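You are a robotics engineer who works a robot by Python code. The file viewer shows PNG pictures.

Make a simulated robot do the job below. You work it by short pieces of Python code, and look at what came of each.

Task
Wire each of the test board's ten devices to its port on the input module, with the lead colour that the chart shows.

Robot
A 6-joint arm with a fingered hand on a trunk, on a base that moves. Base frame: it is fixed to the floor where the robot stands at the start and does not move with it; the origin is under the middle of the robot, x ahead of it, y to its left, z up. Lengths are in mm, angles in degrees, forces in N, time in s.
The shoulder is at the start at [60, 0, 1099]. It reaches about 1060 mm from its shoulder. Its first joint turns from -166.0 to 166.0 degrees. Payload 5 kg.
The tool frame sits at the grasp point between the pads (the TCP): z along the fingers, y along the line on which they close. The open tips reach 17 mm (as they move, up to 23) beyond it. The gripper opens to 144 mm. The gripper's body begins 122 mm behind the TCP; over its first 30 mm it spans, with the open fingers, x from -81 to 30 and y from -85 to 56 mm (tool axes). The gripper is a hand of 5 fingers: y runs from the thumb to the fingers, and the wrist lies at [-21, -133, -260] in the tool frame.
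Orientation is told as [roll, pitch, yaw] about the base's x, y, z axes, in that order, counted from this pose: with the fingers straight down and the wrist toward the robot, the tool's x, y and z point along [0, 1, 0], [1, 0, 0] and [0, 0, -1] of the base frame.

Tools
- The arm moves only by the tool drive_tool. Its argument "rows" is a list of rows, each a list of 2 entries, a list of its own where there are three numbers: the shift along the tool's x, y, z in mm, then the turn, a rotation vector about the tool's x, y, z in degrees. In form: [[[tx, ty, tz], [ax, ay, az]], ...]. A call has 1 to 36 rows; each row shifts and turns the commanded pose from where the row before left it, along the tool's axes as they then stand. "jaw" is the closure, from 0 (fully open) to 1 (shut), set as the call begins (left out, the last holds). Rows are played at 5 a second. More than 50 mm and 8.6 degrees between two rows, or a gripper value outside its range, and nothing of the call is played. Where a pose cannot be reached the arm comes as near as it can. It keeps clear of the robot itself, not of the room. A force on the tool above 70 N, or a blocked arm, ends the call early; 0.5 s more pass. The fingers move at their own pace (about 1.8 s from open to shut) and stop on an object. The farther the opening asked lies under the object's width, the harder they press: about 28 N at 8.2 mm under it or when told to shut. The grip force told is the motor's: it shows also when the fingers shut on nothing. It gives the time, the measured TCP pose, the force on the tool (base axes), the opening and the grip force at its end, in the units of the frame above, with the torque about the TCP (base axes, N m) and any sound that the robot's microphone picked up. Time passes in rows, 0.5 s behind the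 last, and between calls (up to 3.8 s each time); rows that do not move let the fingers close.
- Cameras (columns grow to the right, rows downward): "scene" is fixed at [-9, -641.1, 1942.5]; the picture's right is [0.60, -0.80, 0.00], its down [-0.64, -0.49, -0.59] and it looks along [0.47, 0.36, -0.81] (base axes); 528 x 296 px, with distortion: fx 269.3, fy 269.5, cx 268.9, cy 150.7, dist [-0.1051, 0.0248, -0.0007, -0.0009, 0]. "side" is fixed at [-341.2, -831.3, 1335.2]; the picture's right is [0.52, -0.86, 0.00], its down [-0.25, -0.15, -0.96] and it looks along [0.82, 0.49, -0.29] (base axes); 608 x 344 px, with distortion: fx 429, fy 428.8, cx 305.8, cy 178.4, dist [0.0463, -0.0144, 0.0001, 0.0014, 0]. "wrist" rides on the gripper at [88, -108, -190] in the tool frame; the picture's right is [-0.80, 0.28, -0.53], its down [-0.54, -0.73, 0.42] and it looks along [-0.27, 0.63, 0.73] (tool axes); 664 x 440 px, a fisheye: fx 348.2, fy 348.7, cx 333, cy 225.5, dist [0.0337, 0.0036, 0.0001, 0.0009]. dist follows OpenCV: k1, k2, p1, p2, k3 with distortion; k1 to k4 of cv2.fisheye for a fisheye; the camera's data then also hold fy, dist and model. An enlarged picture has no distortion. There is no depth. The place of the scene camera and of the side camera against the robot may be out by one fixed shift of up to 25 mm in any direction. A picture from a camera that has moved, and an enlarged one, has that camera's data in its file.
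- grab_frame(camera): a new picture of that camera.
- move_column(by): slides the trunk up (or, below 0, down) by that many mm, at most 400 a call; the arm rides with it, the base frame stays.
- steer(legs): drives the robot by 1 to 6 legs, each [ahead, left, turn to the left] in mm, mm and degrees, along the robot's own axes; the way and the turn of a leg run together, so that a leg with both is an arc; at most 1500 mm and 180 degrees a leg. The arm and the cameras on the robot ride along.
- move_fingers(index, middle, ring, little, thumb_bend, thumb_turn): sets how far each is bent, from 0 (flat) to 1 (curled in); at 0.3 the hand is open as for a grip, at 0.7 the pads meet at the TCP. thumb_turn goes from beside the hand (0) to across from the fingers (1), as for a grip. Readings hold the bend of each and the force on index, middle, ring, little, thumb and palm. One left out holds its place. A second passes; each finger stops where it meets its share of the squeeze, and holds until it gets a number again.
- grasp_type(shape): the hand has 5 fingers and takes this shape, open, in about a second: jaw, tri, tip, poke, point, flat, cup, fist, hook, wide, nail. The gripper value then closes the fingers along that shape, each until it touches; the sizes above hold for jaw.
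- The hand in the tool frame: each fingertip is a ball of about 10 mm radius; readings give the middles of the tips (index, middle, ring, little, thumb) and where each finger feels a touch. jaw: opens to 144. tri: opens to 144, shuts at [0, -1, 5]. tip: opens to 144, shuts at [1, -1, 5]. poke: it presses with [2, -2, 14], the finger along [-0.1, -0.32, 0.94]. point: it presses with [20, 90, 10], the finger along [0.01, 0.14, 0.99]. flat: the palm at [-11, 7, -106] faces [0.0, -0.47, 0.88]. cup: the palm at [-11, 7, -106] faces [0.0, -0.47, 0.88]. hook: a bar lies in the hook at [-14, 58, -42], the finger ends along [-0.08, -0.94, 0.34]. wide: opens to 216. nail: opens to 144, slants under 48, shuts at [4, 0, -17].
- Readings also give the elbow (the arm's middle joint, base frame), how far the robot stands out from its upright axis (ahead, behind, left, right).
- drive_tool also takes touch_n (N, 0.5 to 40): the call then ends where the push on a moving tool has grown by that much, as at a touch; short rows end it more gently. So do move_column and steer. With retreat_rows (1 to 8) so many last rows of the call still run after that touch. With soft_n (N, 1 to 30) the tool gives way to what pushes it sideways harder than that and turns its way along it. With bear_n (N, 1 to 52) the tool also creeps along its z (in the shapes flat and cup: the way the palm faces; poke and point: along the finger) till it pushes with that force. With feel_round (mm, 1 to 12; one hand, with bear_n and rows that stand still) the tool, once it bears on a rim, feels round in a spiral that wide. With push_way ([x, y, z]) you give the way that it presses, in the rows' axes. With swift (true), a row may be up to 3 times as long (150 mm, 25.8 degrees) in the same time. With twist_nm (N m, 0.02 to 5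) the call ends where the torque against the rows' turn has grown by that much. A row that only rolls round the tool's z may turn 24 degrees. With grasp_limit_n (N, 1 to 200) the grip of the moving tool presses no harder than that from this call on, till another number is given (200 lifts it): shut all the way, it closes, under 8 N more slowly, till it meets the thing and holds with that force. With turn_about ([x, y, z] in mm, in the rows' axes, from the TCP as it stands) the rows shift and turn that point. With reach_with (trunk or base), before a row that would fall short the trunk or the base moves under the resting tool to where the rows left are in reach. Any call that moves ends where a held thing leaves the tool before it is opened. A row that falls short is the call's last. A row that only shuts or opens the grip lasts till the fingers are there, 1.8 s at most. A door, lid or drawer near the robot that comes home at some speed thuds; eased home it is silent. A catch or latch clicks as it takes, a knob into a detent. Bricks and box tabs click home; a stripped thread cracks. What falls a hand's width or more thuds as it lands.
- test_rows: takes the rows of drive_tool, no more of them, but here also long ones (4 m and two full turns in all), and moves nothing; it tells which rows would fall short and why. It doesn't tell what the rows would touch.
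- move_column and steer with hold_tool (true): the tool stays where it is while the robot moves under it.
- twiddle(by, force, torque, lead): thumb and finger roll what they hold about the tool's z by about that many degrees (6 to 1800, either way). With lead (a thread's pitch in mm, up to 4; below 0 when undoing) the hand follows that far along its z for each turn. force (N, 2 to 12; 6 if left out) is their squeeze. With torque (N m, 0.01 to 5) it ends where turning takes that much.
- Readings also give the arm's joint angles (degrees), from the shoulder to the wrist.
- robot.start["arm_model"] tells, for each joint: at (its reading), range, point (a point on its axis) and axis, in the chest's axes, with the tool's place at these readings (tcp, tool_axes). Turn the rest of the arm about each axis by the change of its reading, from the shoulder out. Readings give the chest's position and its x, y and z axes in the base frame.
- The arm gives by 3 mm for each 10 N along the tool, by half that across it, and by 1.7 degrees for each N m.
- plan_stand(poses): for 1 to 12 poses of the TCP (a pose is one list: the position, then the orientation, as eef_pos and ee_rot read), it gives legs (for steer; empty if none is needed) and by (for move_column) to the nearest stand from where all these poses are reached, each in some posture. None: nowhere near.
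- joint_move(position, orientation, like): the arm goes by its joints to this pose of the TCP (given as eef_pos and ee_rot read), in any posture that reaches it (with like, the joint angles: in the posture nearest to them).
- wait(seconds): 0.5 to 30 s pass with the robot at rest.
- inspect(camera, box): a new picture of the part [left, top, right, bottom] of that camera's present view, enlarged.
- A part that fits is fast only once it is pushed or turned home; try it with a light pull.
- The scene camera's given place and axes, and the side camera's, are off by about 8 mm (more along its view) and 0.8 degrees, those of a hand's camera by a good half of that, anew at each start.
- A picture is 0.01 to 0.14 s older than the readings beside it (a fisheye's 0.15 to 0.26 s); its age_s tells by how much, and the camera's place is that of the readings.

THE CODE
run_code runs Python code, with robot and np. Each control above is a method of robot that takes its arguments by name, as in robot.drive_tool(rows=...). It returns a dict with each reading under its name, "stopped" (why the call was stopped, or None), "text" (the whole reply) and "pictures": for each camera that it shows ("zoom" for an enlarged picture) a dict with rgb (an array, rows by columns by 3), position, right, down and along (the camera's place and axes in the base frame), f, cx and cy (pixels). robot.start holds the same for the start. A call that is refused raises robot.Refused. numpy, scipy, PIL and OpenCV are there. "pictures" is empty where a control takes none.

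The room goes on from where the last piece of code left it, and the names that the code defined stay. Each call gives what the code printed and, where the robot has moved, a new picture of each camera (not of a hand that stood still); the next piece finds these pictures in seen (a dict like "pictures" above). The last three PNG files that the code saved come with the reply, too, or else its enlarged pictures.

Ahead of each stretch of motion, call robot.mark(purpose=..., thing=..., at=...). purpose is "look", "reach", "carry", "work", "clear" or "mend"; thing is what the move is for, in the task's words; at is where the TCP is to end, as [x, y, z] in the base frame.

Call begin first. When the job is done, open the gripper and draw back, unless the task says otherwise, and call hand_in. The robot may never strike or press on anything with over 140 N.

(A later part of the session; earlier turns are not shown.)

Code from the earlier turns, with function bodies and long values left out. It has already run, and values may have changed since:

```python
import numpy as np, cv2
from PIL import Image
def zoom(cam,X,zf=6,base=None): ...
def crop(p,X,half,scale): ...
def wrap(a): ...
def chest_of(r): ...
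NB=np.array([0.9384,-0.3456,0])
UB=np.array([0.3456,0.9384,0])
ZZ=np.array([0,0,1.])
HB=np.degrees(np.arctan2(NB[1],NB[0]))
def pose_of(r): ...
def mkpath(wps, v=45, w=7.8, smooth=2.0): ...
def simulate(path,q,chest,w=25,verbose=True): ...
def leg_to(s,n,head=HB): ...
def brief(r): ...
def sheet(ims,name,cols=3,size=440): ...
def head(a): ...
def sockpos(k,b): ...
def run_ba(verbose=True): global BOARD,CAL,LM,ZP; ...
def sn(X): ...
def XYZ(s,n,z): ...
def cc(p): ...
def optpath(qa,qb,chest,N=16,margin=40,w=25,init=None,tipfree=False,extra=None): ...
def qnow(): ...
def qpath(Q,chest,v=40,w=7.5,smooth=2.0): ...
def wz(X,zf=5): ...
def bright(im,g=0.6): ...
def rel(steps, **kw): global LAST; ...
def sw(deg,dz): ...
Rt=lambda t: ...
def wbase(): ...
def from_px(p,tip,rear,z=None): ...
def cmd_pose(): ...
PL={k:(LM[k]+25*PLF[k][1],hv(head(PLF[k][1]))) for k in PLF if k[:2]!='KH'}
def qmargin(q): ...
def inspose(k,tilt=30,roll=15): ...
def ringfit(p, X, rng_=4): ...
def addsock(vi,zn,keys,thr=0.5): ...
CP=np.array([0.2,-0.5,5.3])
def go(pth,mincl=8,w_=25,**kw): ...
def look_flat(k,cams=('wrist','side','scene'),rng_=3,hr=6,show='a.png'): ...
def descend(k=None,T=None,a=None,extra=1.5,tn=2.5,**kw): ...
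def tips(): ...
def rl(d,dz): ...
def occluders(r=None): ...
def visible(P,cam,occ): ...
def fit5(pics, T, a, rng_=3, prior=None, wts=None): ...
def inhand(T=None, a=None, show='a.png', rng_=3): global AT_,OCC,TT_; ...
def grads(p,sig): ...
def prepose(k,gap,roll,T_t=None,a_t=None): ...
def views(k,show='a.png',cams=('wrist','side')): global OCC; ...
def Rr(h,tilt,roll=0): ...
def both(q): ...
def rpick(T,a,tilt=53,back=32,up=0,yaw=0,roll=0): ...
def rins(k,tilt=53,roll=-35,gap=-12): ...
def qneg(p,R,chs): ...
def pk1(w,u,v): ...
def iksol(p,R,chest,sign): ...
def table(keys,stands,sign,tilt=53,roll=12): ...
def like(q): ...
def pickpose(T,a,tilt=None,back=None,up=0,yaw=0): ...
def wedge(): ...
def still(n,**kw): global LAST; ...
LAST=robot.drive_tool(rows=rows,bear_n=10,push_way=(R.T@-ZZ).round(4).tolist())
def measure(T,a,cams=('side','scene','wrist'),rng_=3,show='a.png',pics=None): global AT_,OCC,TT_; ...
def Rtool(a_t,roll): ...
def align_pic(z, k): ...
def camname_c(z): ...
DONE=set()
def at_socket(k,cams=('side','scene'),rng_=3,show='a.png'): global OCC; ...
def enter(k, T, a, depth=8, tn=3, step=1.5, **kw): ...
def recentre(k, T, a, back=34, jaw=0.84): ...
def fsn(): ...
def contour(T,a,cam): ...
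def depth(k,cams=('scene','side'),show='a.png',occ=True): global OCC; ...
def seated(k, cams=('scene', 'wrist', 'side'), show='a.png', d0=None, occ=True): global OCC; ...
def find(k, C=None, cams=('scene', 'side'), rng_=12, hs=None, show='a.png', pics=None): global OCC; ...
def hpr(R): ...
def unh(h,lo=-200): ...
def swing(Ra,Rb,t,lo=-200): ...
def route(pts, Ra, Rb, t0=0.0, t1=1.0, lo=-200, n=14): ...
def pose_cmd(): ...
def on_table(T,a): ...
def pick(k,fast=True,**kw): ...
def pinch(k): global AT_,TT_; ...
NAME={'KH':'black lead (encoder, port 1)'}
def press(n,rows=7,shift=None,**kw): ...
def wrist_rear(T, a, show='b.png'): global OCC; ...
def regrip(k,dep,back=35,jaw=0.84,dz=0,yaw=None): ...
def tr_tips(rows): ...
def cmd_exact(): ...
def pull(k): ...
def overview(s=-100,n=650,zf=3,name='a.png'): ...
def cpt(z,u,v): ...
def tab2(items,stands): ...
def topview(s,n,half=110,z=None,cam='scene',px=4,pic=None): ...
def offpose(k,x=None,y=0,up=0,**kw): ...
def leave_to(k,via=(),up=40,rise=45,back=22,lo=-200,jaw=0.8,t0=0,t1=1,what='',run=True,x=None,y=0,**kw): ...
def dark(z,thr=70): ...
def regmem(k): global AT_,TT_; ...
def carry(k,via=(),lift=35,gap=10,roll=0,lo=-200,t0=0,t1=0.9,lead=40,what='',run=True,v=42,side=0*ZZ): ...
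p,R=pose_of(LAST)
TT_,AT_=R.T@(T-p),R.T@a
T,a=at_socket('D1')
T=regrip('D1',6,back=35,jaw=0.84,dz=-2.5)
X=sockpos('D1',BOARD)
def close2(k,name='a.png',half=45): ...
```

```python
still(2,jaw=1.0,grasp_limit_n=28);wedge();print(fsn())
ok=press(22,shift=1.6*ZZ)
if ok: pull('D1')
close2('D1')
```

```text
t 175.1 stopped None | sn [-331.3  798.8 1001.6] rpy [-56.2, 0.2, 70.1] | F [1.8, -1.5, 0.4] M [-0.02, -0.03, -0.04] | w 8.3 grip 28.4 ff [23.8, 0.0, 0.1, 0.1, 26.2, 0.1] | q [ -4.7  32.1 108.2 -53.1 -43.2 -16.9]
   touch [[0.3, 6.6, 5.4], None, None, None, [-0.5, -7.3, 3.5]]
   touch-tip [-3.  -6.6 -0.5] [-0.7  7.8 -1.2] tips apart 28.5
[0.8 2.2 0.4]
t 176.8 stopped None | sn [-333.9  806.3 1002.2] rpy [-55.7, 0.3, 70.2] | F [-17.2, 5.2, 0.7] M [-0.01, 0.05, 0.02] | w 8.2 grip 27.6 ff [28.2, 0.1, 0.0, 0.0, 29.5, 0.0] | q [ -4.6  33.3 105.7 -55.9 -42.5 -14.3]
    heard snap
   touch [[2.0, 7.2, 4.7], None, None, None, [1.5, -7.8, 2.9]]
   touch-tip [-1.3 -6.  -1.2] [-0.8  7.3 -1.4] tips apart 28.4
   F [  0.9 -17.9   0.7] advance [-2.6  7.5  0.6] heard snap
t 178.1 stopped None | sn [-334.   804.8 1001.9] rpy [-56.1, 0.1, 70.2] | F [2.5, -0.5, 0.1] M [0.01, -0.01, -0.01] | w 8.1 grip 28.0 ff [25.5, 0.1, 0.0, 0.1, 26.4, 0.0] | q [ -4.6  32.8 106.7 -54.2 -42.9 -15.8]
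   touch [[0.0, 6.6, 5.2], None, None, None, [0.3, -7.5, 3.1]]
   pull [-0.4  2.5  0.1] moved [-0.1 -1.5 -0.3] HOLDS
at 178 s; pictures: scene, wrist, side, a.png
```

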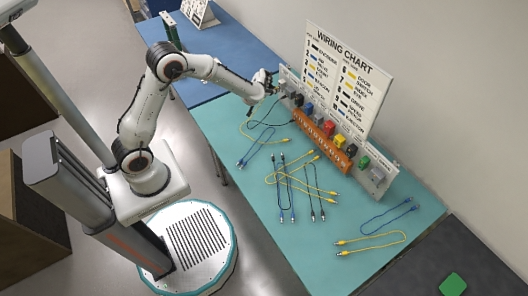

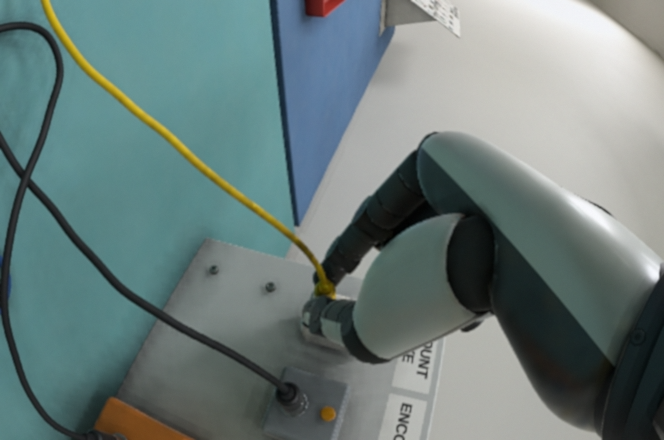

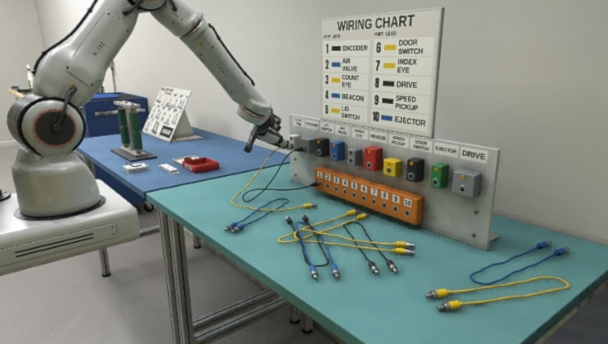

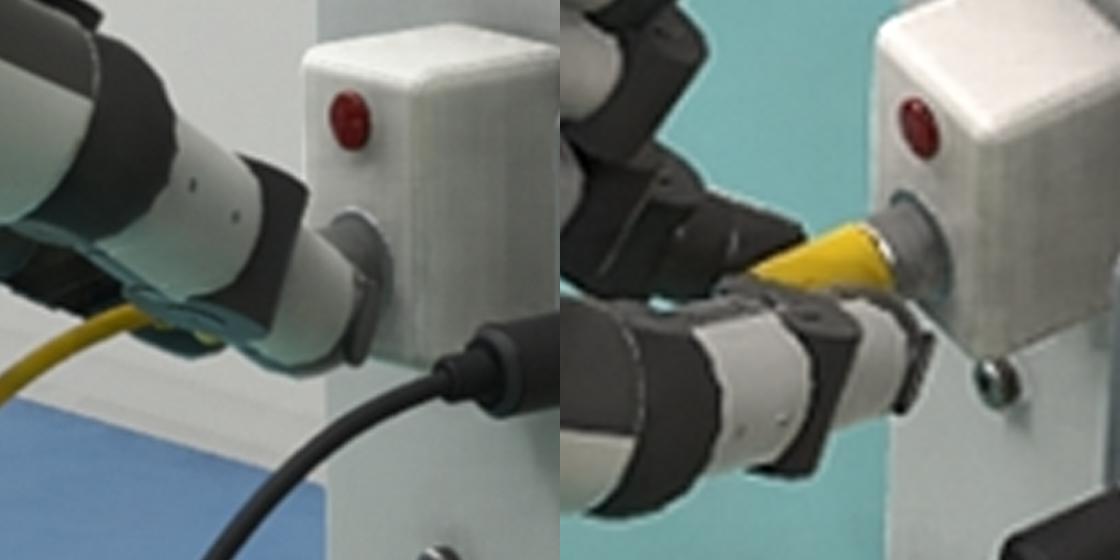

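```python
del PL['YLa'];PL.pop('KHa',None);PL.pop('KHb',None)
i3=find('BLa',rng_=12,hs=np.arange(-180,-136,6),show=None);i4=find('BLb',rng_=12,hs=np.arange(-180,-136,6),show=None)
im,tp=topview(-230,600,240,px=2)
Image.fromarray(im).save('b.png');sheet(i3+i4,'a.png',4,330)
```

```text
BLa tip [-116.9  439.6  857.5] heading -157.1 score 0.52
  BLb tip [-92.3 446.3 857.5] heading -158.8 score 0.54
at 178 s; pictures: b.png, a.png
```

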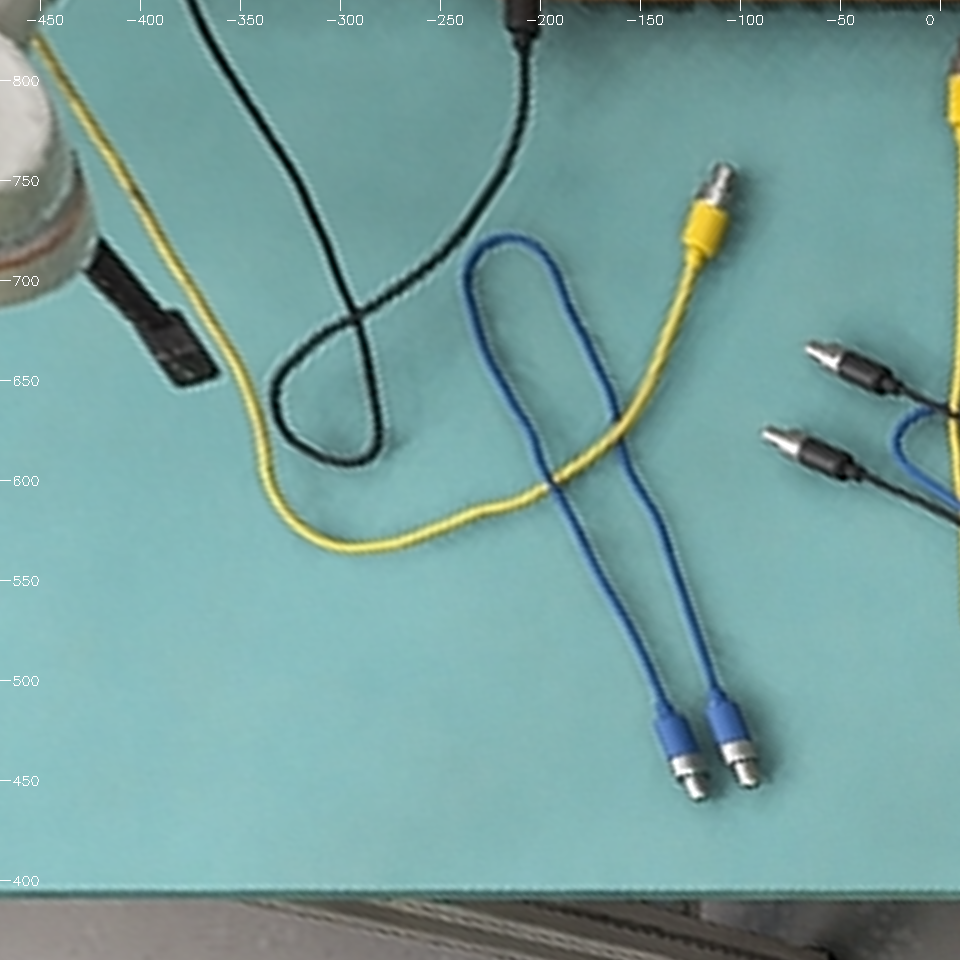

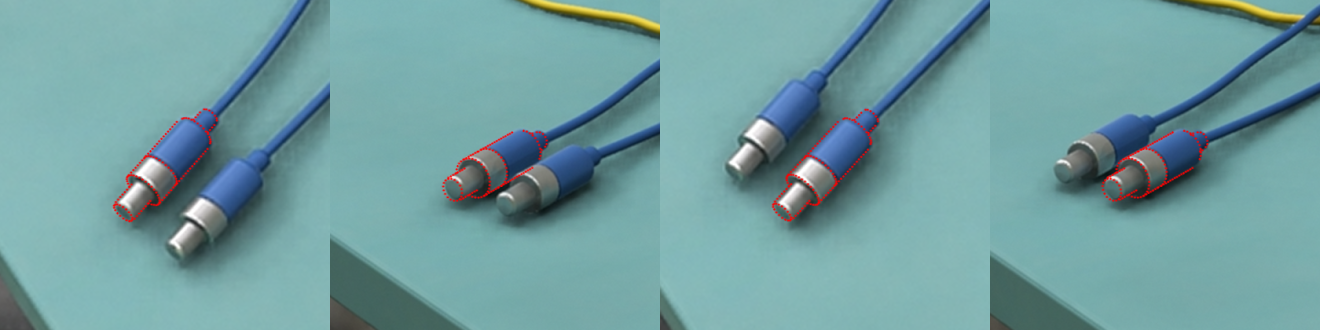

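```python
tab2([('y%d x%d'%(y,x),offpose('BLa',x,0,u,yaw=y)) for y in (6,10,14) for x,u in ((-62,30),(-32,0))],[(-160,22.7,1177)])
pth=leave_to('BLa',via=[XYZ(-290,700,1060),XYZ(-170,540,1000)],x=-62,y=-3,up=32,yaw=10,jaw=0.9,run=False,t0=0.05,t1=0.92);inf=simulate(pth,qnow(),chest_of(LAST),12)
for (p,R),q in zip(pth,inf['Q']): print(sn(p).round(),np.round(hpr(R)),q.round(),'cam',sn(p+R@[88,-108,-190]).round())
```

```text
(-160, 22.7, 1177) y6 x-62 [-20 50 94|169 -105 -58]! c54 y6 x-32 [-20 51 99|166 -100 -57]! c24 y10 x-62 [-22 49 97|165 -103 -60]! c54 y10 x-32 [-22 50 101|162 -97 -58]! c24 y14 x-62 [-23 48 99|162 -100 -61]! c54 y14 x-32 [-23 49 104|159 -95 -59]! c24
rows 27 ik True q end [ -21.9   49.    97.6  165.2 -103.   -60.3] limit margin -3 (J4) min|J5| 28 max step 25 clear 38 devices #6
[-334.  805. 1002.] [-0. 56. -0.] [ -5.  33. 107. -54. -43. -16.] cam [-226.  598. 1035.]
[-334.  804. 1003.] [-0. 56. -0.] [ -5.  32. 107. -54. -43. -16.] cam [-226.  597. 1036.]
[-334.  802. 1008.] [-0. 56. -0.] [ -5.  32. 108. -55. -43. -16.] cam [-226.  595. 1041.]
[-334.  796. 1019.] [-0. 56. -0.] [ -5.  30. 109. -56. -42. -14.] cam [-226.  589. 1053.]
[-332.  785. 1037.] [-1. 56. -0.] [ -5.  26. 111. -56. -41. -13.] cam [-226.  577. 1070.]
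[-324.  766. 1048.] [-4. 56. -0.] [ -6.  22. 116. -52. -39. -17.] cam [-231.  552. 1082.]
[-313.  744. 1053.] [-11.  56.   0.] [ -8.  17. 122. -38. -34. -27.] cam [-246.  520. 1086.]
[-305.  728. 1056.] [-18.  56.   0.] [-11.  14. 126. -19. -30. -42.] cam [-267.  498. 1089.]
[-296.  712. 1058.] [-26.  56.   0.] [-15.  12. 129.   5. -28. -59.] cam [-291.  479. 1091.]
[-287.  697. 1058.] [-34.  56.   0.] [-19.  11. 131.  29. -30. -75.] cam [-312.  465. 1091.]
[-277.  683. 1054.] [-42.  56.   0.] [-23.  11. 131.  50. -35. -85.] cam [-333.  457. 1087.]
[-267.  670. 1049.] [-49.  56.   0.] [-26.  12. 131.  66. -42. -91.] cam [-352.  452. 1082.]
[-257.  655. 1043.] [-57.  56.   1.] [-29.  13. 130.  80. -49. -93.] cam [-371.  452. 1077.]
[-247.  642. 1038.] [-64.  56.   1.] [-31.  15. 128.  91. -55. -93.] cam [-386.  455. 1072.]
[-236.  628. 1033.] [-72.  56.   1.] [-33.  18. 126. 102. -62. -92.] cam [-400.  462. 1067.]
[-226.  614. 1028.] [-80.  56.   1.] [-34.  20. 123. 111. -68. -90.] cam [-410.  471. 1062.]
[-215.  600. 1023.] [-88.  55.   1.] [-34.  22. 120. 119. -74. -88.] cam [-417.  484. 1056.]
[-205.  587. 1018.] [-95.  55.   1.] [-34.  25. 118. 127. -79. -85.] cam [-421.  498. 1051.]
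[-195.  573. 1012.] [-103.   55.    1.] [-33.  27. 115. 134. -85. -83.] cam [-420.  514. 1046.]
[-185.  560. 1007.] [-111.   55.    1.] [-32.  29. 112. 140. -90. -79.] cam [-416.  530. 1041.]
[-175.  546. 1001.] [-118.   55.    1.] [-31.  31. 109. 147. -95. -76.] cam [-408.  548. 1035.]
[-167.  536.  991.] [-126.   55.    1.] [-29.  34. 106. 153. -99. -73.] cam [-398.  568. 1025.]
[-161.  528.  976.] [-133.   55.    1.] [ -27.   38.  102.  159. -103.  -69.] cam [-385.  591. 1010.]
[-155.  521.  961.] [-141.   55.    1.] [ -24.   41.   99.  164. -106.  -65.] cam [-370.  612.  995.]
[-147.  510.  938.] [-146.   55.    1.] [ -23.   44.   98.  167. -107.  -62.] cam [-353.  620.  973.]
[-141.  503.  915.] [-147.   55.    2.] [ -22.   47.   98.  166. -105.  -61.] cam [-345.  617.  949.]
[-140.  502.  899.] [-147.   55.    2.] [ -22.   48.   98.  165. -103.  -60.] cam [-344.  616.  933.]
[-140.  502.  894.] [-147.   55.    2.] [ -22.   49.   98.  165. -103.  -60.] cam [-344.  616.  928.]
at 178 s; pictures: none, as the robot has not moved
```

```python
robot.mark(purpose='reach',thing=NAME['BL']+' plug',at=pickpose(*PL['BLa'])[0].round().tolist())
p,R=pose_cmd();p1=p+45*ZZ-22*NB;Rm=Rr(HB-122,55,1.5);pm=XYZ(-165,535,990)
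wps=[(p,R),(p+6*ZZ-3*NB,R,5),(p1,R,22)]+route([p1,XYZ(-290,700,1060),pm],R,Rm,0.05,1)[1:]
go(mkpath(wps,45,8,2),jaw=0.82)
LAST=robot.steer(legs=[leg_to(-300,19,HB)],hold_tool=True);brief(LAST);print(sn(chest_of(LAST)[0]),LAST['robot x, y, heading'])
i3=find('BLa',rng_=5,hs=np.arange(-168,-146,4),show=None);i4=find('BLb',rng_=5,hs=np.arange(-168,-146,4),show=None);sheet(i3+i4,'a.png',4,330)
```

```text
rows 21 ik True q end [-29.5  32.5 109.6 148.8 -95.6 -73.3] limit margin 15 (J4) min|J5| 28 max step 25 clear 38 devices #6
t 182.9 stopped None | sn [-164.1  533.5  991.8] rpy [-55.1, -1.3, -52.0] | F [-0.1, 0.5, 0.0] M [0.02, 0.01, -0.02] | w 24.4 grip 0.1 ff [0.0, 0.1, 0.1, 0.0, 0.1, 0.0] | q [-29.3  32.5 109.4 149.  -95.7 -73.8]
   err [ 0.9 -1.5  1.8] 0.32
t 186.3 stopped None | sn [-164.6  534.   991.2] rpy [-55.2, -1.3, -51.7] | F [-0.3, 0.2, -0.4] M [0.0, 0.01, 0.0] | w 24.4 grip 0.0 ff [0.0, 0.1, 0.1, 0.1, 0.0, 0.0] | q [-13.7  26.9 119.3 131.1 -82.7 -78.7]
[-300.3   20.9 1176.7] [106.8, 232.6, -20.0]
  BLa tip [-117.1  439.6  857.5] heading -157.2 score 0.51
  BLb tip [-92.4 446.3 857.5] heading -158.9 score 0.54
at 186 s; pictures: scene, wrist, side, a.png
```

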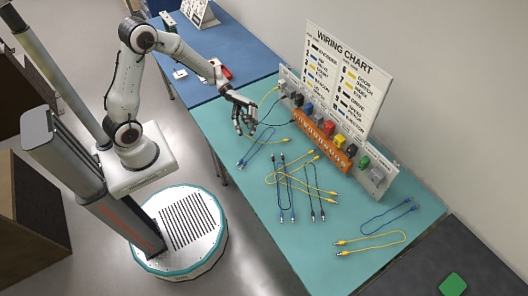

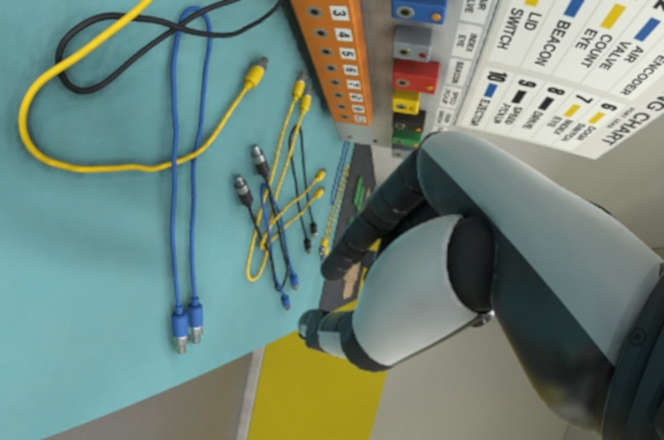

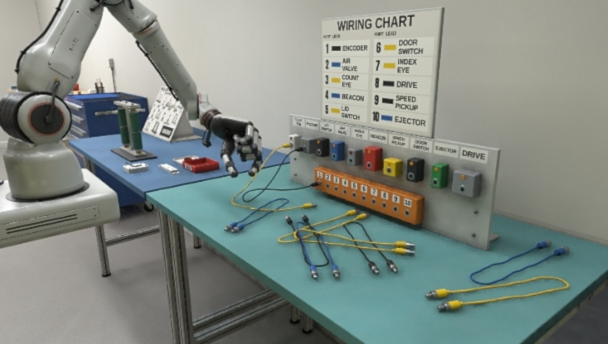

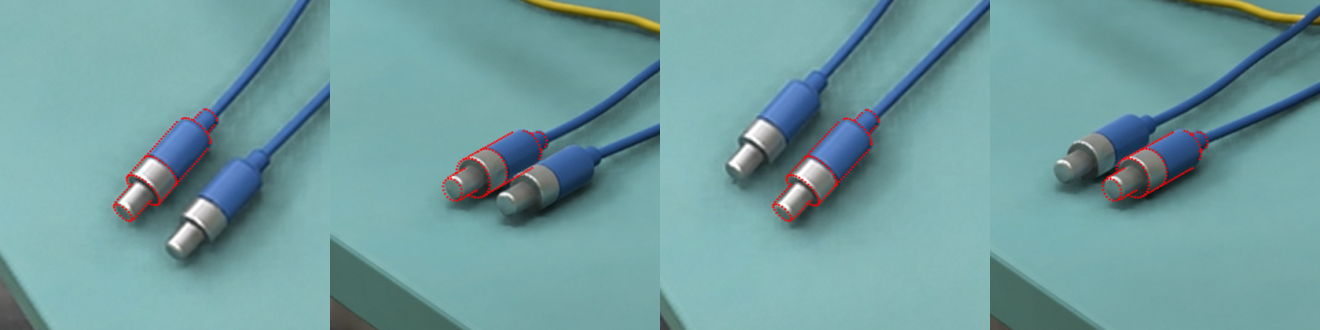

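```python
def slip_in(k,y0,y1,x0=-60,yaw=0,hi=26,back=31):
    # one fingertip comes down between the two cords, moves the neighbour aside, and the pinch slides up to the body
    p,R=pose_cmd();o=lambda x,y,u:offpose(k,x,y,u,yaw=yaw)
    robot.mark(purpose='reach',thing=NAME.get(k[:2],k)+' plug',at=o(-back,0,0)[0].round().tolist())
    wps=[(p,R),o(x0,y0,hi)+(7,),o(x0,y0,5)+(6,),o(x0+3,y1,3.5)+(5,),o(-48,y1,3)+(5,),o(-back,0,2.8)+(5,)] if np.linalg.norm(p-o(x0,y0,hi)[0])>4 else [(p,R),o(x0,y0,5)+(6,),o(x0+3,y1,3.5)+(5,),o(-48,y1,3)+(5,),o(-back,0,2.8)+(5,)]
    go(mkpath(wps,45,8,1),touch_n=5);tips()
def goto(pe,Re,via=(),t0=0,t1=1,lo=-200,last=22,run=True,**kw):
    p,R=pose_cmd();pts=[p]+list(via)+[pe+[0,0,25]]
    pth=mkpath(route(pts,R,Re,t0,t1,lo)+[(pe,Re,last)],45,8,2)
    if not run: simulate(pth,qnow(),chest_of(LAST),12);return pth
    return go(pth,**kw)
def look_pick(k,rng_=4,dh=12):
    h=wrap(head(PL[k][1])-HB);i1=find(k,rng_=rng_,hs=np.arange(h-dh,h+dh+1,4),show=None)
    p,R=pose_of(LAST);T,a=PL[k];c=p+R@CP;print('   pinch centre: %.1f behind the tip, %.1f right of the axis, yaw %.1f'%((T-c)@a,(c-T)@np.cross(a,ZZ),wrap(hpr(R)[0]+HB-head(a))))
    w=zoom('wrist',T-30*a,3,wbase());sheet(i1+[w['rgb']],'a.png',3,480)
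goto(*offpose('BLa',-60,10,26,yaw=4))
slip_in('BLa',10,-3,yaw=4)
look_pick('BLa',6)
```

```text
rows 8 ik True q end [ -7.   48.3 100.6 155.  -96.2 -64.5] limit margin 9 (J4) min|J5| 83 max step 6 clear 51 table #25
t 188.8 stopped None | sn [-151.2  495.5  887.7] rpy [-55.0, -1.5, -83.1] | F [0.5, 0.7, 0.4] M [0.0, 0.02, 0.01] | w 24.4 grip 0.0 ff [0.1, 0.1, 0.1, 0.0, 0.0, 0.0] | q [ -7.   48.2 100.7 155.1 -96.3 -64.6]
   err [-0.2  0.4 -0.7] 0.09
rows 13 ik True q end [ -5.1  49.1 104.5 150.7 -91.7 -63. ] limit margin 9 (J4) min|J5| 92 max step 1 clear 28 table #25
t 192.0 stopped None | sn [-131.4  471.4  865.1] rpy [-55.0, -1.5, -83.1] | F [0.1, 0.2, -0.2] M [-0.04, 0.01, 0.02] | w 24.3 grip 0.1 ff [0.0, 0.0, 0.0, 0.0, 0.0, 0.0] | q [ -5.   48.9 104.6 150.7 -91.7 -63.1]
   err [-0.8 -0.7 -0.1] 0.09
   tips [ 0.5 23.2  6.3] [  0.3 -23.9   5. ] height [11.8 11.5]
  BLa tip [-115.1  438.8  857.5] heading -154.1 score 0.51
   pinch centre: 32.2 behind the tip, 0.7 right of the axis, yaw 0.7
at 192 s; pictures: scene, wrist, side, a.png
```

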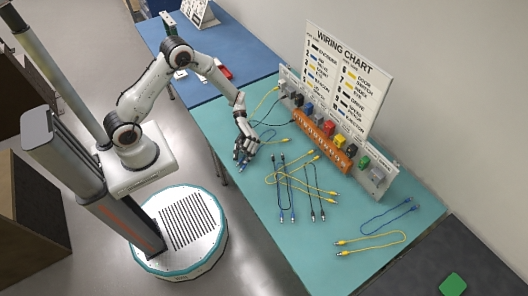

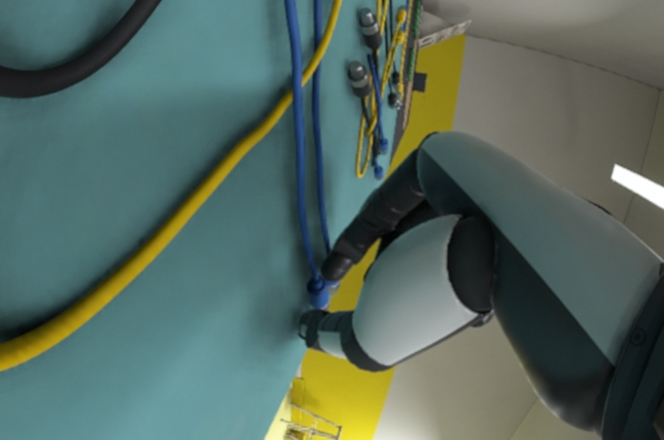

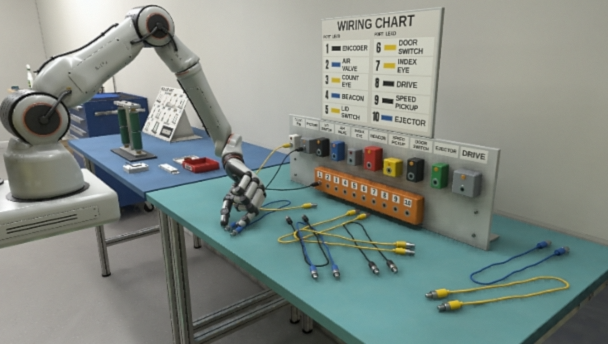

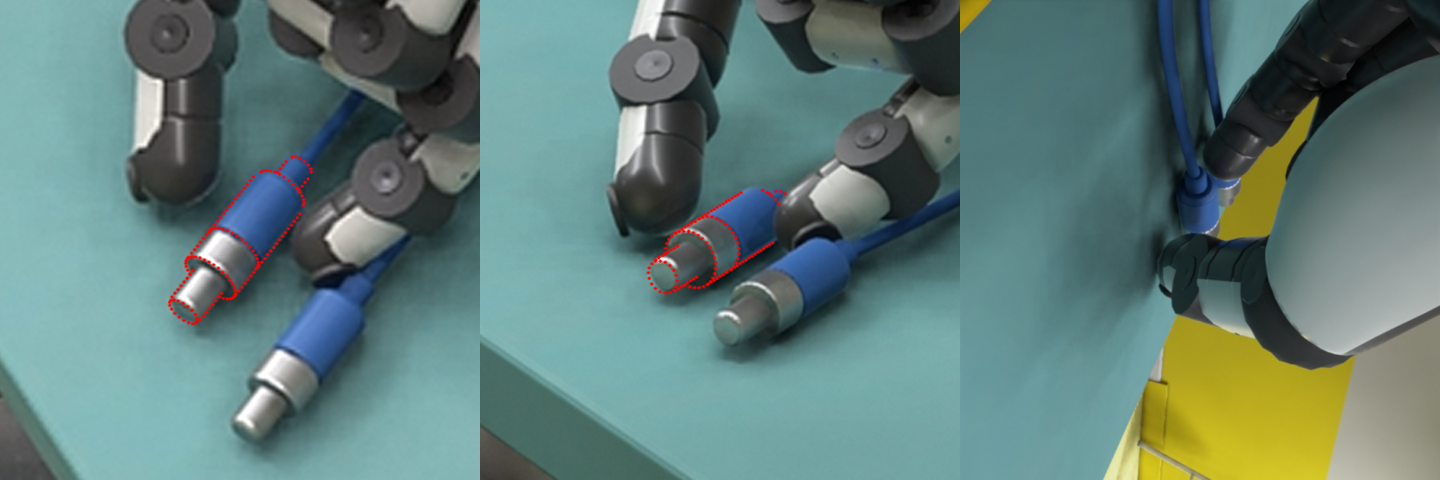

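```python
ok=pinch('BLa');print(ok)
look_pick('BLa');regmem('BLa')
pth=carry('P2',via=[XYZ(-115,520,935),XYZ(-110,650,935)],roll=10,lift=40,run=False,t1=0.92)
for (p,R) in pth[::2]: print(sn(p).round(),np.round(hpr(R)),'cam',sn(p+R@[88,-108,-190]).round())
```

```text
t 195.2 stopped None | sn [-130.7  472.6  864.1] rpy [-55.1, -1.6, -83.1] | F [-0.7, -0.5, 6.2] M [-0.02, 0.01, -0.03] | w 11.1 grip 5.1 ff [5.9, 0.1, 0.0, 0.0, 5.6, 0.1] | q [ -5.   49.3 104.5 150.6 -91.7 -63. ]
   touch [[1.7, 6.7, 7.4], None, None, None, [1.2, -5.9, 4.7]]
   tips [ 0.8 15.7  5.7] [ -1.4 -16.1   4.2] height [10.8 12.5]
   touch-tip [ 0.9 -9.   1.7] [ 2.6 10.2  0.5] tips apart 31.9
True
  BLa tip [-114.3  438.3  857.5] heading -151.5 score 0.44
   pinch centre: 33.8 behind the tip, -1.4 right of the axis, yaw -1.8
   in hand [-16.4  -0.9  35. ] [-0.6  0.   0.8]
rows 27 ik True q end [ 32.   54.6  88.8 -69.8 -77.4   2.1] limit margin 6 (J3) min|J5| 63 max step 16 clear 23 table #25
[-131.  473.  861.] [-153.   55.    2.] cam [-321.  608.  895.]
[-131.  473.  871.] [-153.   55.    2.] cam [-321.  608.  904.]
[-130.  477.  901.] [-150.   55.    2.] cam [-326.  602.  934.]
[-123.  497.  918.] [-136.   55.    3.] cam [-345.  569.  950.]
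[-116.  519.  933.] [-120.   55.    3.] cam [-350.  528.  963.]
[-114.  546.  935.] [-105.   55.    4.] cam [-341.  491.  964.]
[-113.  574.  935.] [-89.  55.   5.] cam [-317.  460.  962.]
[-112.  602.  935.] [-73.  55.   6.] cam [-278.  436.  961.]
[-111.  630.  935.] [-58.  55.   7.] cam [-225.  425.  959.]
[-112.  656.  933.] [-42.  55.   8.] cam [-168.  428.  955.]
[-121.  682.  926.] [-27.  55.   9.] cam [-113.  447.  947.]
[-129.  708.  918.] [-11.  55.   9.] cam [-57. 484. 937.]
[-139.  745.  908.] [-2. 55. 10.] cam [-33. 536. 926.]
[-141.  779.  902.] [-2. 55. 10.] cam [-35. 569. 921.]
at 195 s; pictures: scene, wrist, side, a.png
```

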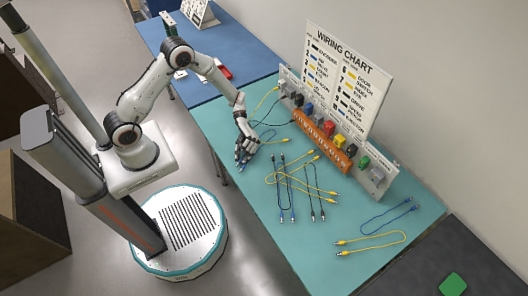

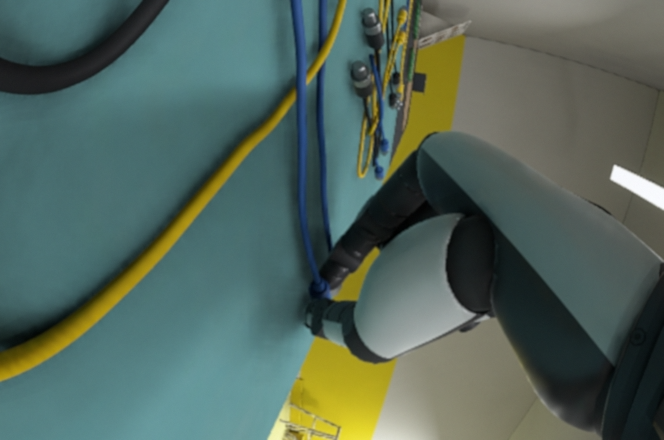

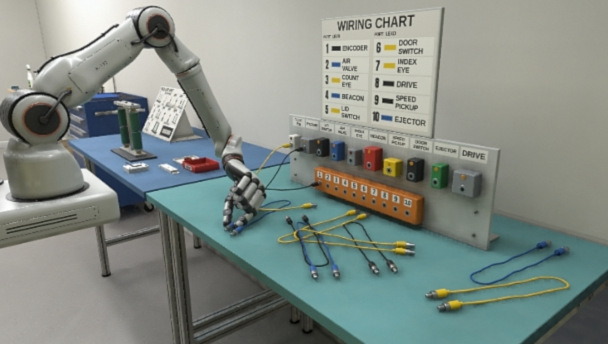

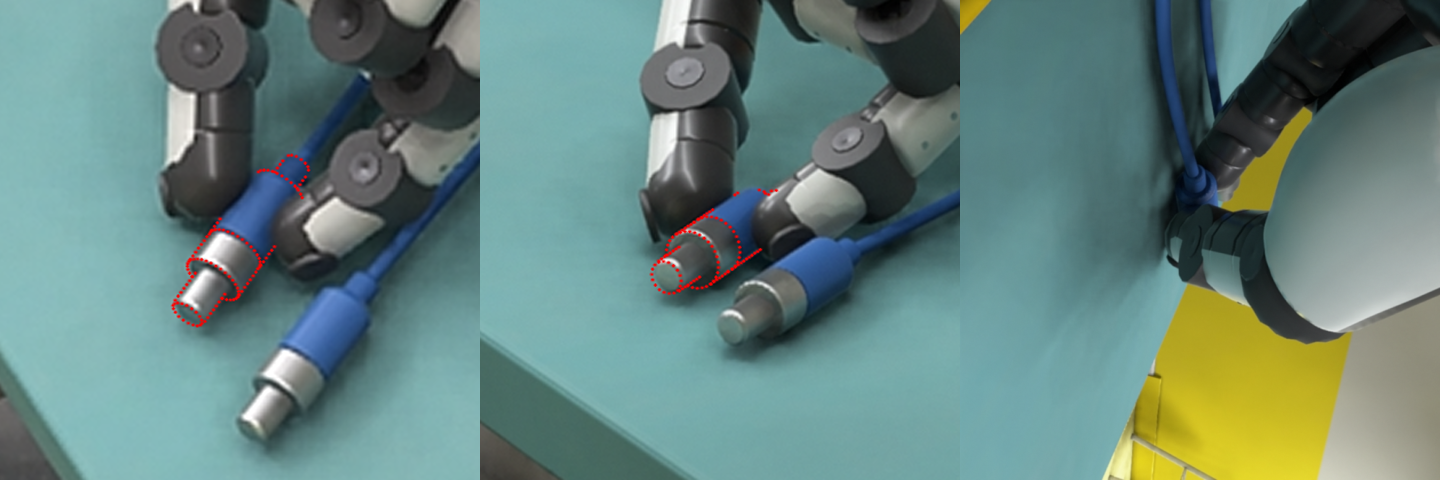

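```python
carry('P2',via=[XYZ(-115,520,935),XYZ(-110,650,935)],roll=10,lift=40,t1=0.92,what=NAME['BL']+' plug to port 2')
T,a=at_socket('P2',rng_=4)
```

```text
rows 27 ik True q end [ 32.   54.6  88.8 -69.8 -77.4   2.1] limit margin 6 (J3) min|J5| 63 max step 16 clear 23 table #25
t 201.0 stopped None | sn [-141.3  781.3  903.2] rpy [-54.9, -10.2, 68.2] | F [-0.1, 0.3, 1.0] M [0.0, 0.0, 0.05] | w 7.5 grip 14.1 ff [12.9, 0.0, 0.0, 0.0, 12.9, 0.1] | q [ 32.3  54.3  89.2 -69.7 -77.7   2.1]
   err [-0.3 -2.2  1.5] 0.29
   touch [[2.0, 7.1, 5.6], None, None, None, [1.9, -7.6, 4.5]]
   touch-tip [ 0.7 -6.   0.9] [2.  7.  0.8] tips apart 27.8
   sockets side [('P2', [0.2, -0.2], 0.91), ('P3', [0.2, -0.1], 0.92), ('P4', [0.2, -0.1], 0.93)]
   sockets scene [('P2', [-0.1, 0.1], 0.82), ('P3', [-0.3, 0.3], 0.84), ('P4', [-0.3, 0.0], 0.82), ('D3', [0.3, -0.0], 0.43), ('D4', [0.5, -0.1], 0.72), ('D5', [0.1, -0.0], 0.47)]
   in hand: tip [-15.2   1.1  37.1] tilt 55.8 yaw 3.1 pinch 36.1 behind tip, axis off pinch [ 4.5 -0.   3. ] [0.54, 0.58] [39, 88]
   tip minus socket (s,n,z) [ -2.6 -11.1  -0.2] axis: right -1.1 up -0.3 deg
at 201 s; pictures: scene, wrist, side, a.png
```

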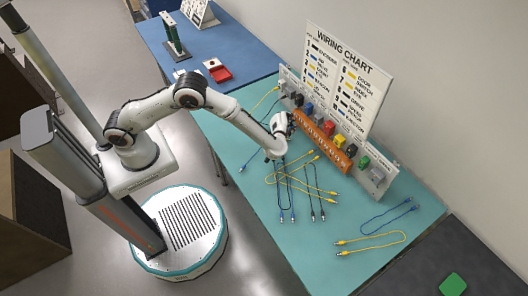

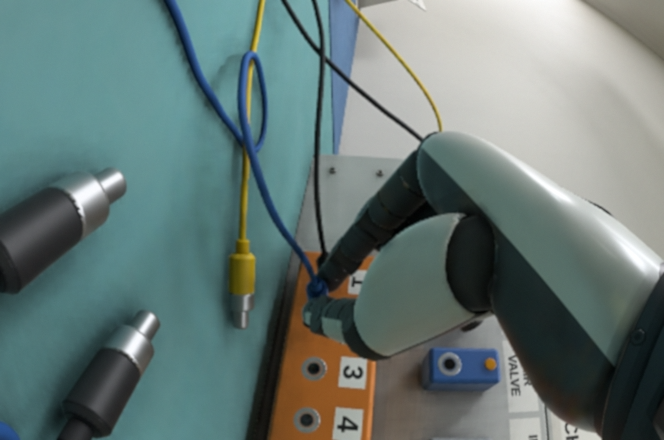

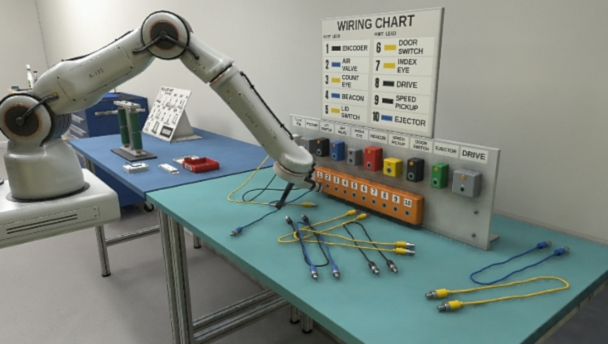

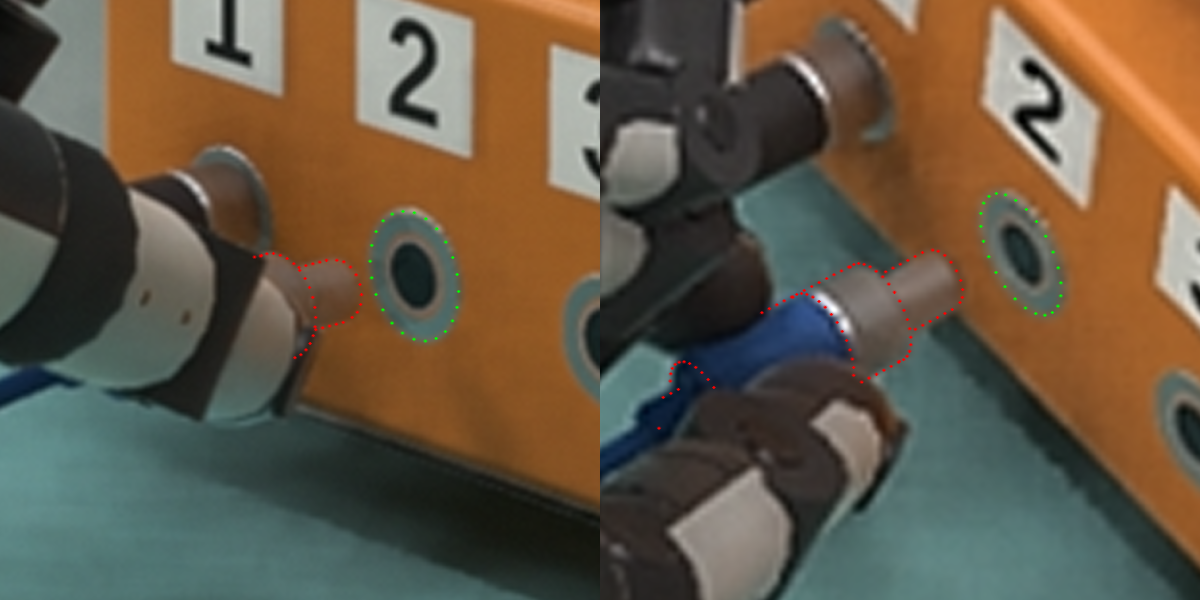

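```python
def insert(k,T,a,what,tn=5.5,depth=10):
    global TT_,AT_
    p,R=pose_of(LAST);TT_,AT_=R.T@(T-p),R.T@a
    robot.mark(purpose='work',thing=what,at=(p+(sockpos(k,BOARD)+12*NB-T)).round().tolist())
    enter(k,T,a,depth=depth,tn=tn);print('   F',fsn());close2(k)
insert('P2',T,a,NAME['BL']+' plug into port 2')
```

```text
rows 11 ik True q end [ 31.1  55.6  86.6 -68.7 -76.1   2.6] limit margin 57 (J3) min|J5| 76 max step 0 clear 36 devices #8
t 203.8 stopped stopped in row 11: the force on the tool changed by as much as was asked; the commanded pose now lies on the row's line, as far along as the tool got | sn [-139.7  799.7  903.1] rpy [-55.3, -10.0, 67.4] | F [-1.2, 0.3, 0.9] M [0.01, 0.02, -0.02] | w 8.1 grip 13.6 ff [13.1, 0.0, 0.0, 0.1, 13.5, 0.0] | q [ 31.4  55.6  86.7 -69.1 -76.3   2.5]
   err [-0.2 -2.1 -0.1] 0.35
   touch [[2.6, 7.1, 6.4], None, None, None, [2.7, -6.4, 5.0]]
   tip by the readings [-0.4  7.4 -0. ]
   touch-tip [ 0.3 -5.7 -0.5] [1.4 8.5 1.3] tips apart 27.9
   F [ 0.1 -1.2  0.9]
at 204 s; pictures: scene, wrist, side, a.png
```

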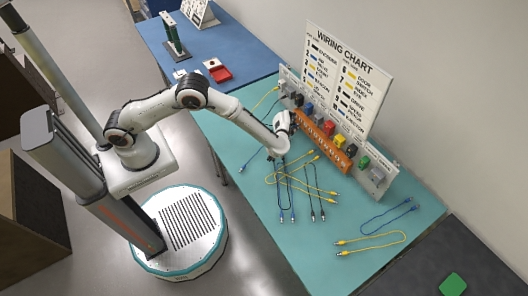

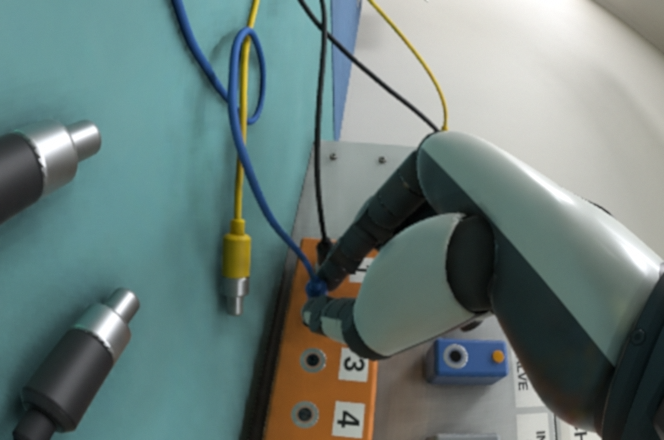

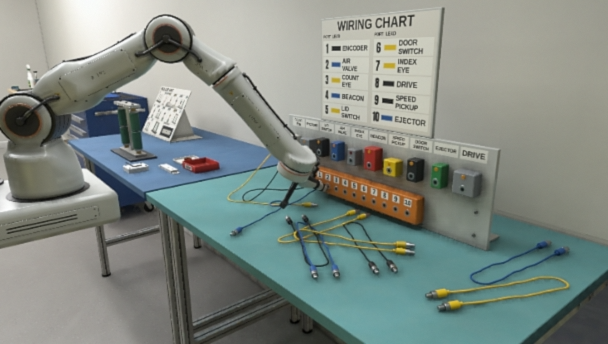

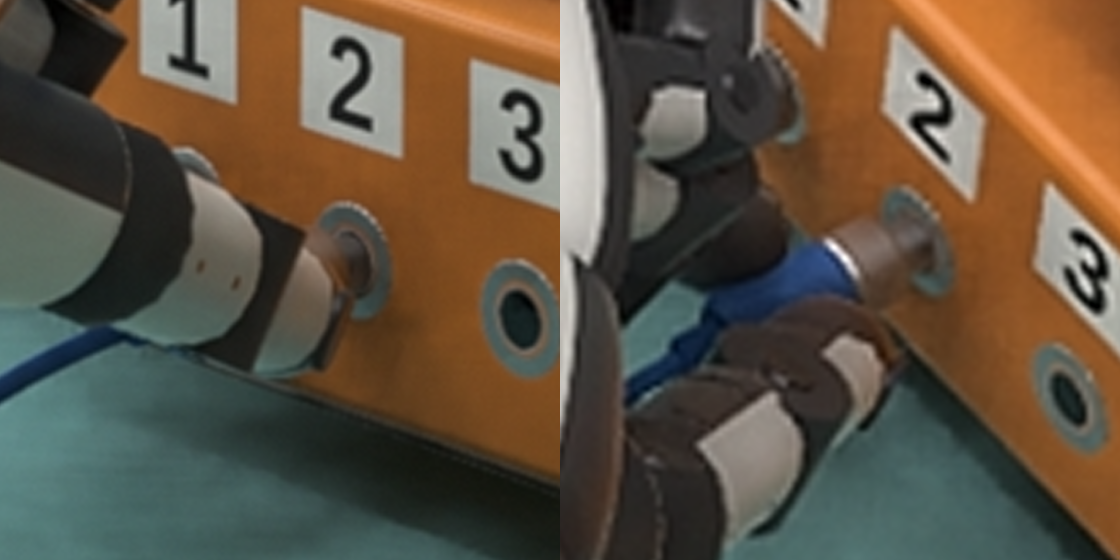

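```python
T=regrip('P2',6,back=35,jaw=0.86,dz=-2.5);d=wrist_rear(T,NB);close2('P2')
```

```text
shift [-0.5 -0.9 -7.3] yaw 2.8313787783481246
rows 4 ik True q end [ 31.7  57.6  83.8 -71.  -78.8   4.2] limit margin 60 (J3) min|J5| 76 max step 1 clear 38 devices #8
t 206.5 stopped None | sn [-140.8  798.7  896.6] rpy [-55.1, -10.2, 70.4] | F [-0.4, -0.7, -0.2] M [-0.01, -0.02, -0.02] | w 18.6 grip 0.1 ff [0.5, 0.0, 0.1, 0.0, 0.1, 0.0] | q [ 31.7  57.6  83.5 -71.4 -78.8   4.9]
   err [-0.6 -0.   0.8] 0.35
   touch [[2.4, 30.4, 4.4], None, None, None, None]
   tips [ 1.1 19.1  6. ] [  0.  -20.6   4. ] height [45.8 40.8]
   wrist: plug axis against pinch: right -1.7 up 0.8 (score 0.66)
at 206 s; pictures: scene, wrist, side, b.png, a.png
```

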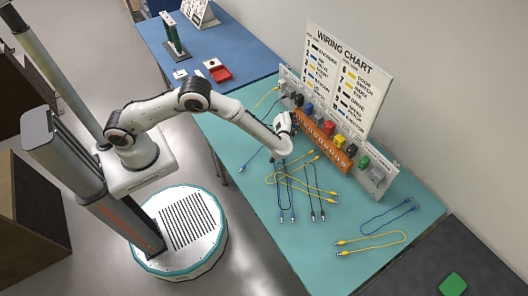

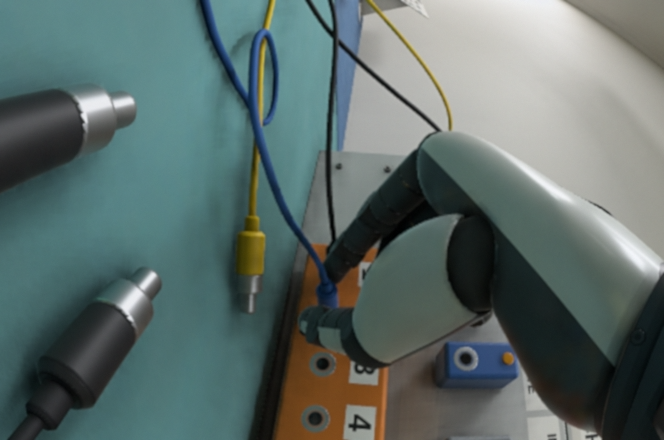

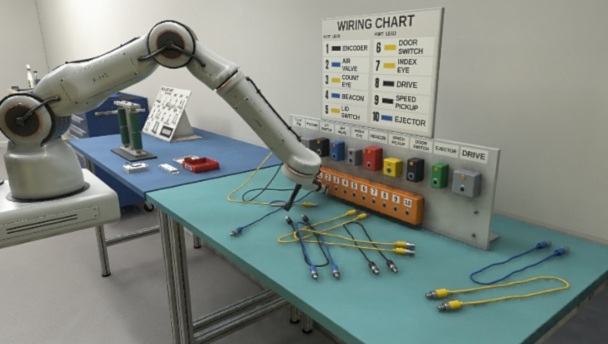

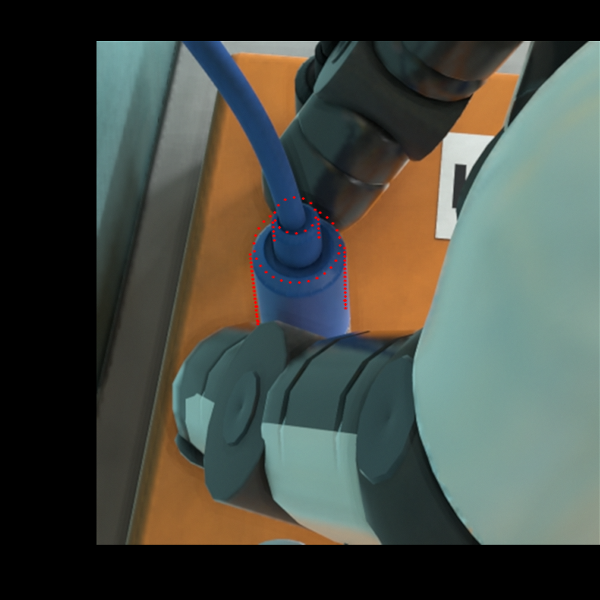

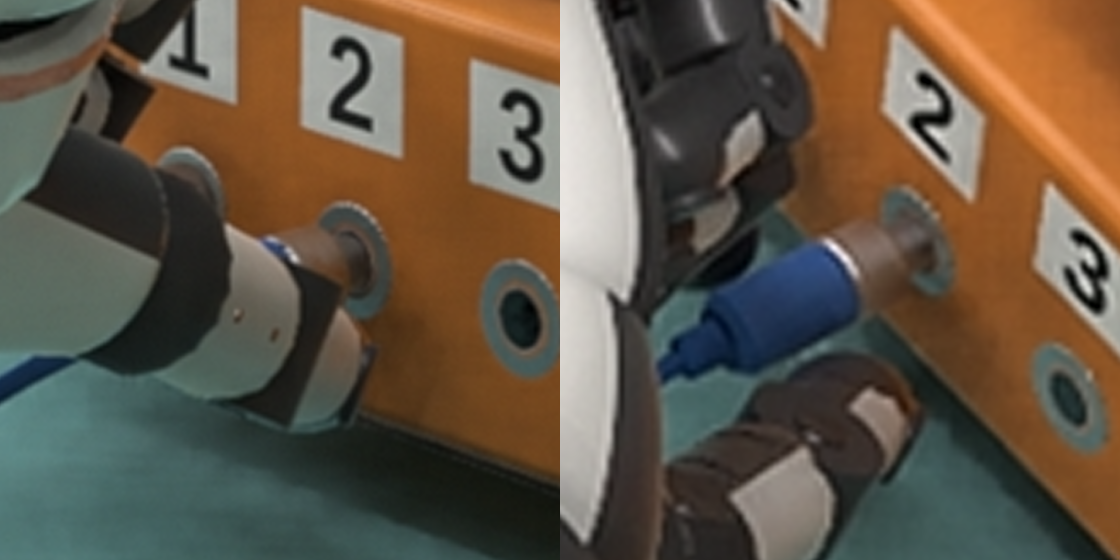

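```python
def home(k,dz=0,lift=1.0,n=22,lat=0):
    if abs(dz)>0.8: rel([dz*ZZ])
    still(2,jaw=1.0,grasp_limit_n=28);wedge();print('   F',fsn())
    ok=press(n,shift=lift*ZZ-lat*UB)
    if ok: pull(k)
    close2(k);return ok
def pull(k,n_=6):
    p0_,_=pose_of(LAST);d=(-fsn()[1]+n_)/1.9;n=max(2,int(np.ceil(d/4)))
    rel([-d/n*NB]*n+[0*NB]*2);F=fsn();mv=sn(pose_of(LAST)[0])-sn(p0_);ok=F[1]>2.0
    print('   pull',F,'moved',mv,'HOLDS' if ok else 'CHECK')
    if ok: DONE.add(k)
    return ok
home('P2',dz=2.0,lift=0.8)
```

```text
t 207.2 stopped None | sn [-140.2  798.8  897.8] rpy [-55.1, -10.2, 70.3] | F [-1.1, -0.6, 0.5] M [-0.01, 0.01, 0.0] | w 20.2 grip 0.1 ff [0.6, 0.1, 0.0, 0.0, 0.0, 0.1] | q [ 31.7  57.3  83.8 -71.4 -78.8   4.8]
   touch [[4.3, 30.4, 8.8], None, None, None, None]
t 208.7 stopped None | sn [-138.9  799.1  897.9] rpy [-55.0, -10.1, 70.1] | F [0.2, -2.6, 0.2] M [0.0, -0.01, -0.1] | w 7.4 grip 28.0 ff [24.8, 0.1, 0.1, 0.0, 27.6, 0.0] | q [ 31.7  57.3  83.7 -71.3 -78.7   4.9]
   touch [[2.5, 7.0, 5.0], None, None, None, [2.0, -8.1, 5.4]]
   touch-tip [-0.1 -7.5 -1. ] [1.2 7.  1.3] tips apart 29.7
   F [2.4 1.1 0.2]
t 210.2 stopped None | sn [-140.1  804.   899.2] rpy [-54.6, -10.2, 70.3] | F [-20.0, 3.4, 2.0] M [0.0, 0.08, -0.03] | w 8.1 grip 27.5 ff [28.2, 0.0, 0.0, 0.0, 33.1, 0.0] | q [ 31.4  58.1  82.  -72.1 -78.6   6.4]
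   touch [[3.3, 7.8, 5.2], None, None, None, [3.4, -6.4, 5.1]]
   touch-tip [-0.7 -5.4 -0.9] [0.7 8.6 1.6] tips apart 28.3
   F [  3.6 -20.    2. ] advance [-1.2  4.9  1.3] heard None
at 210 s; pictures: scene, wrist, side, a.png
```

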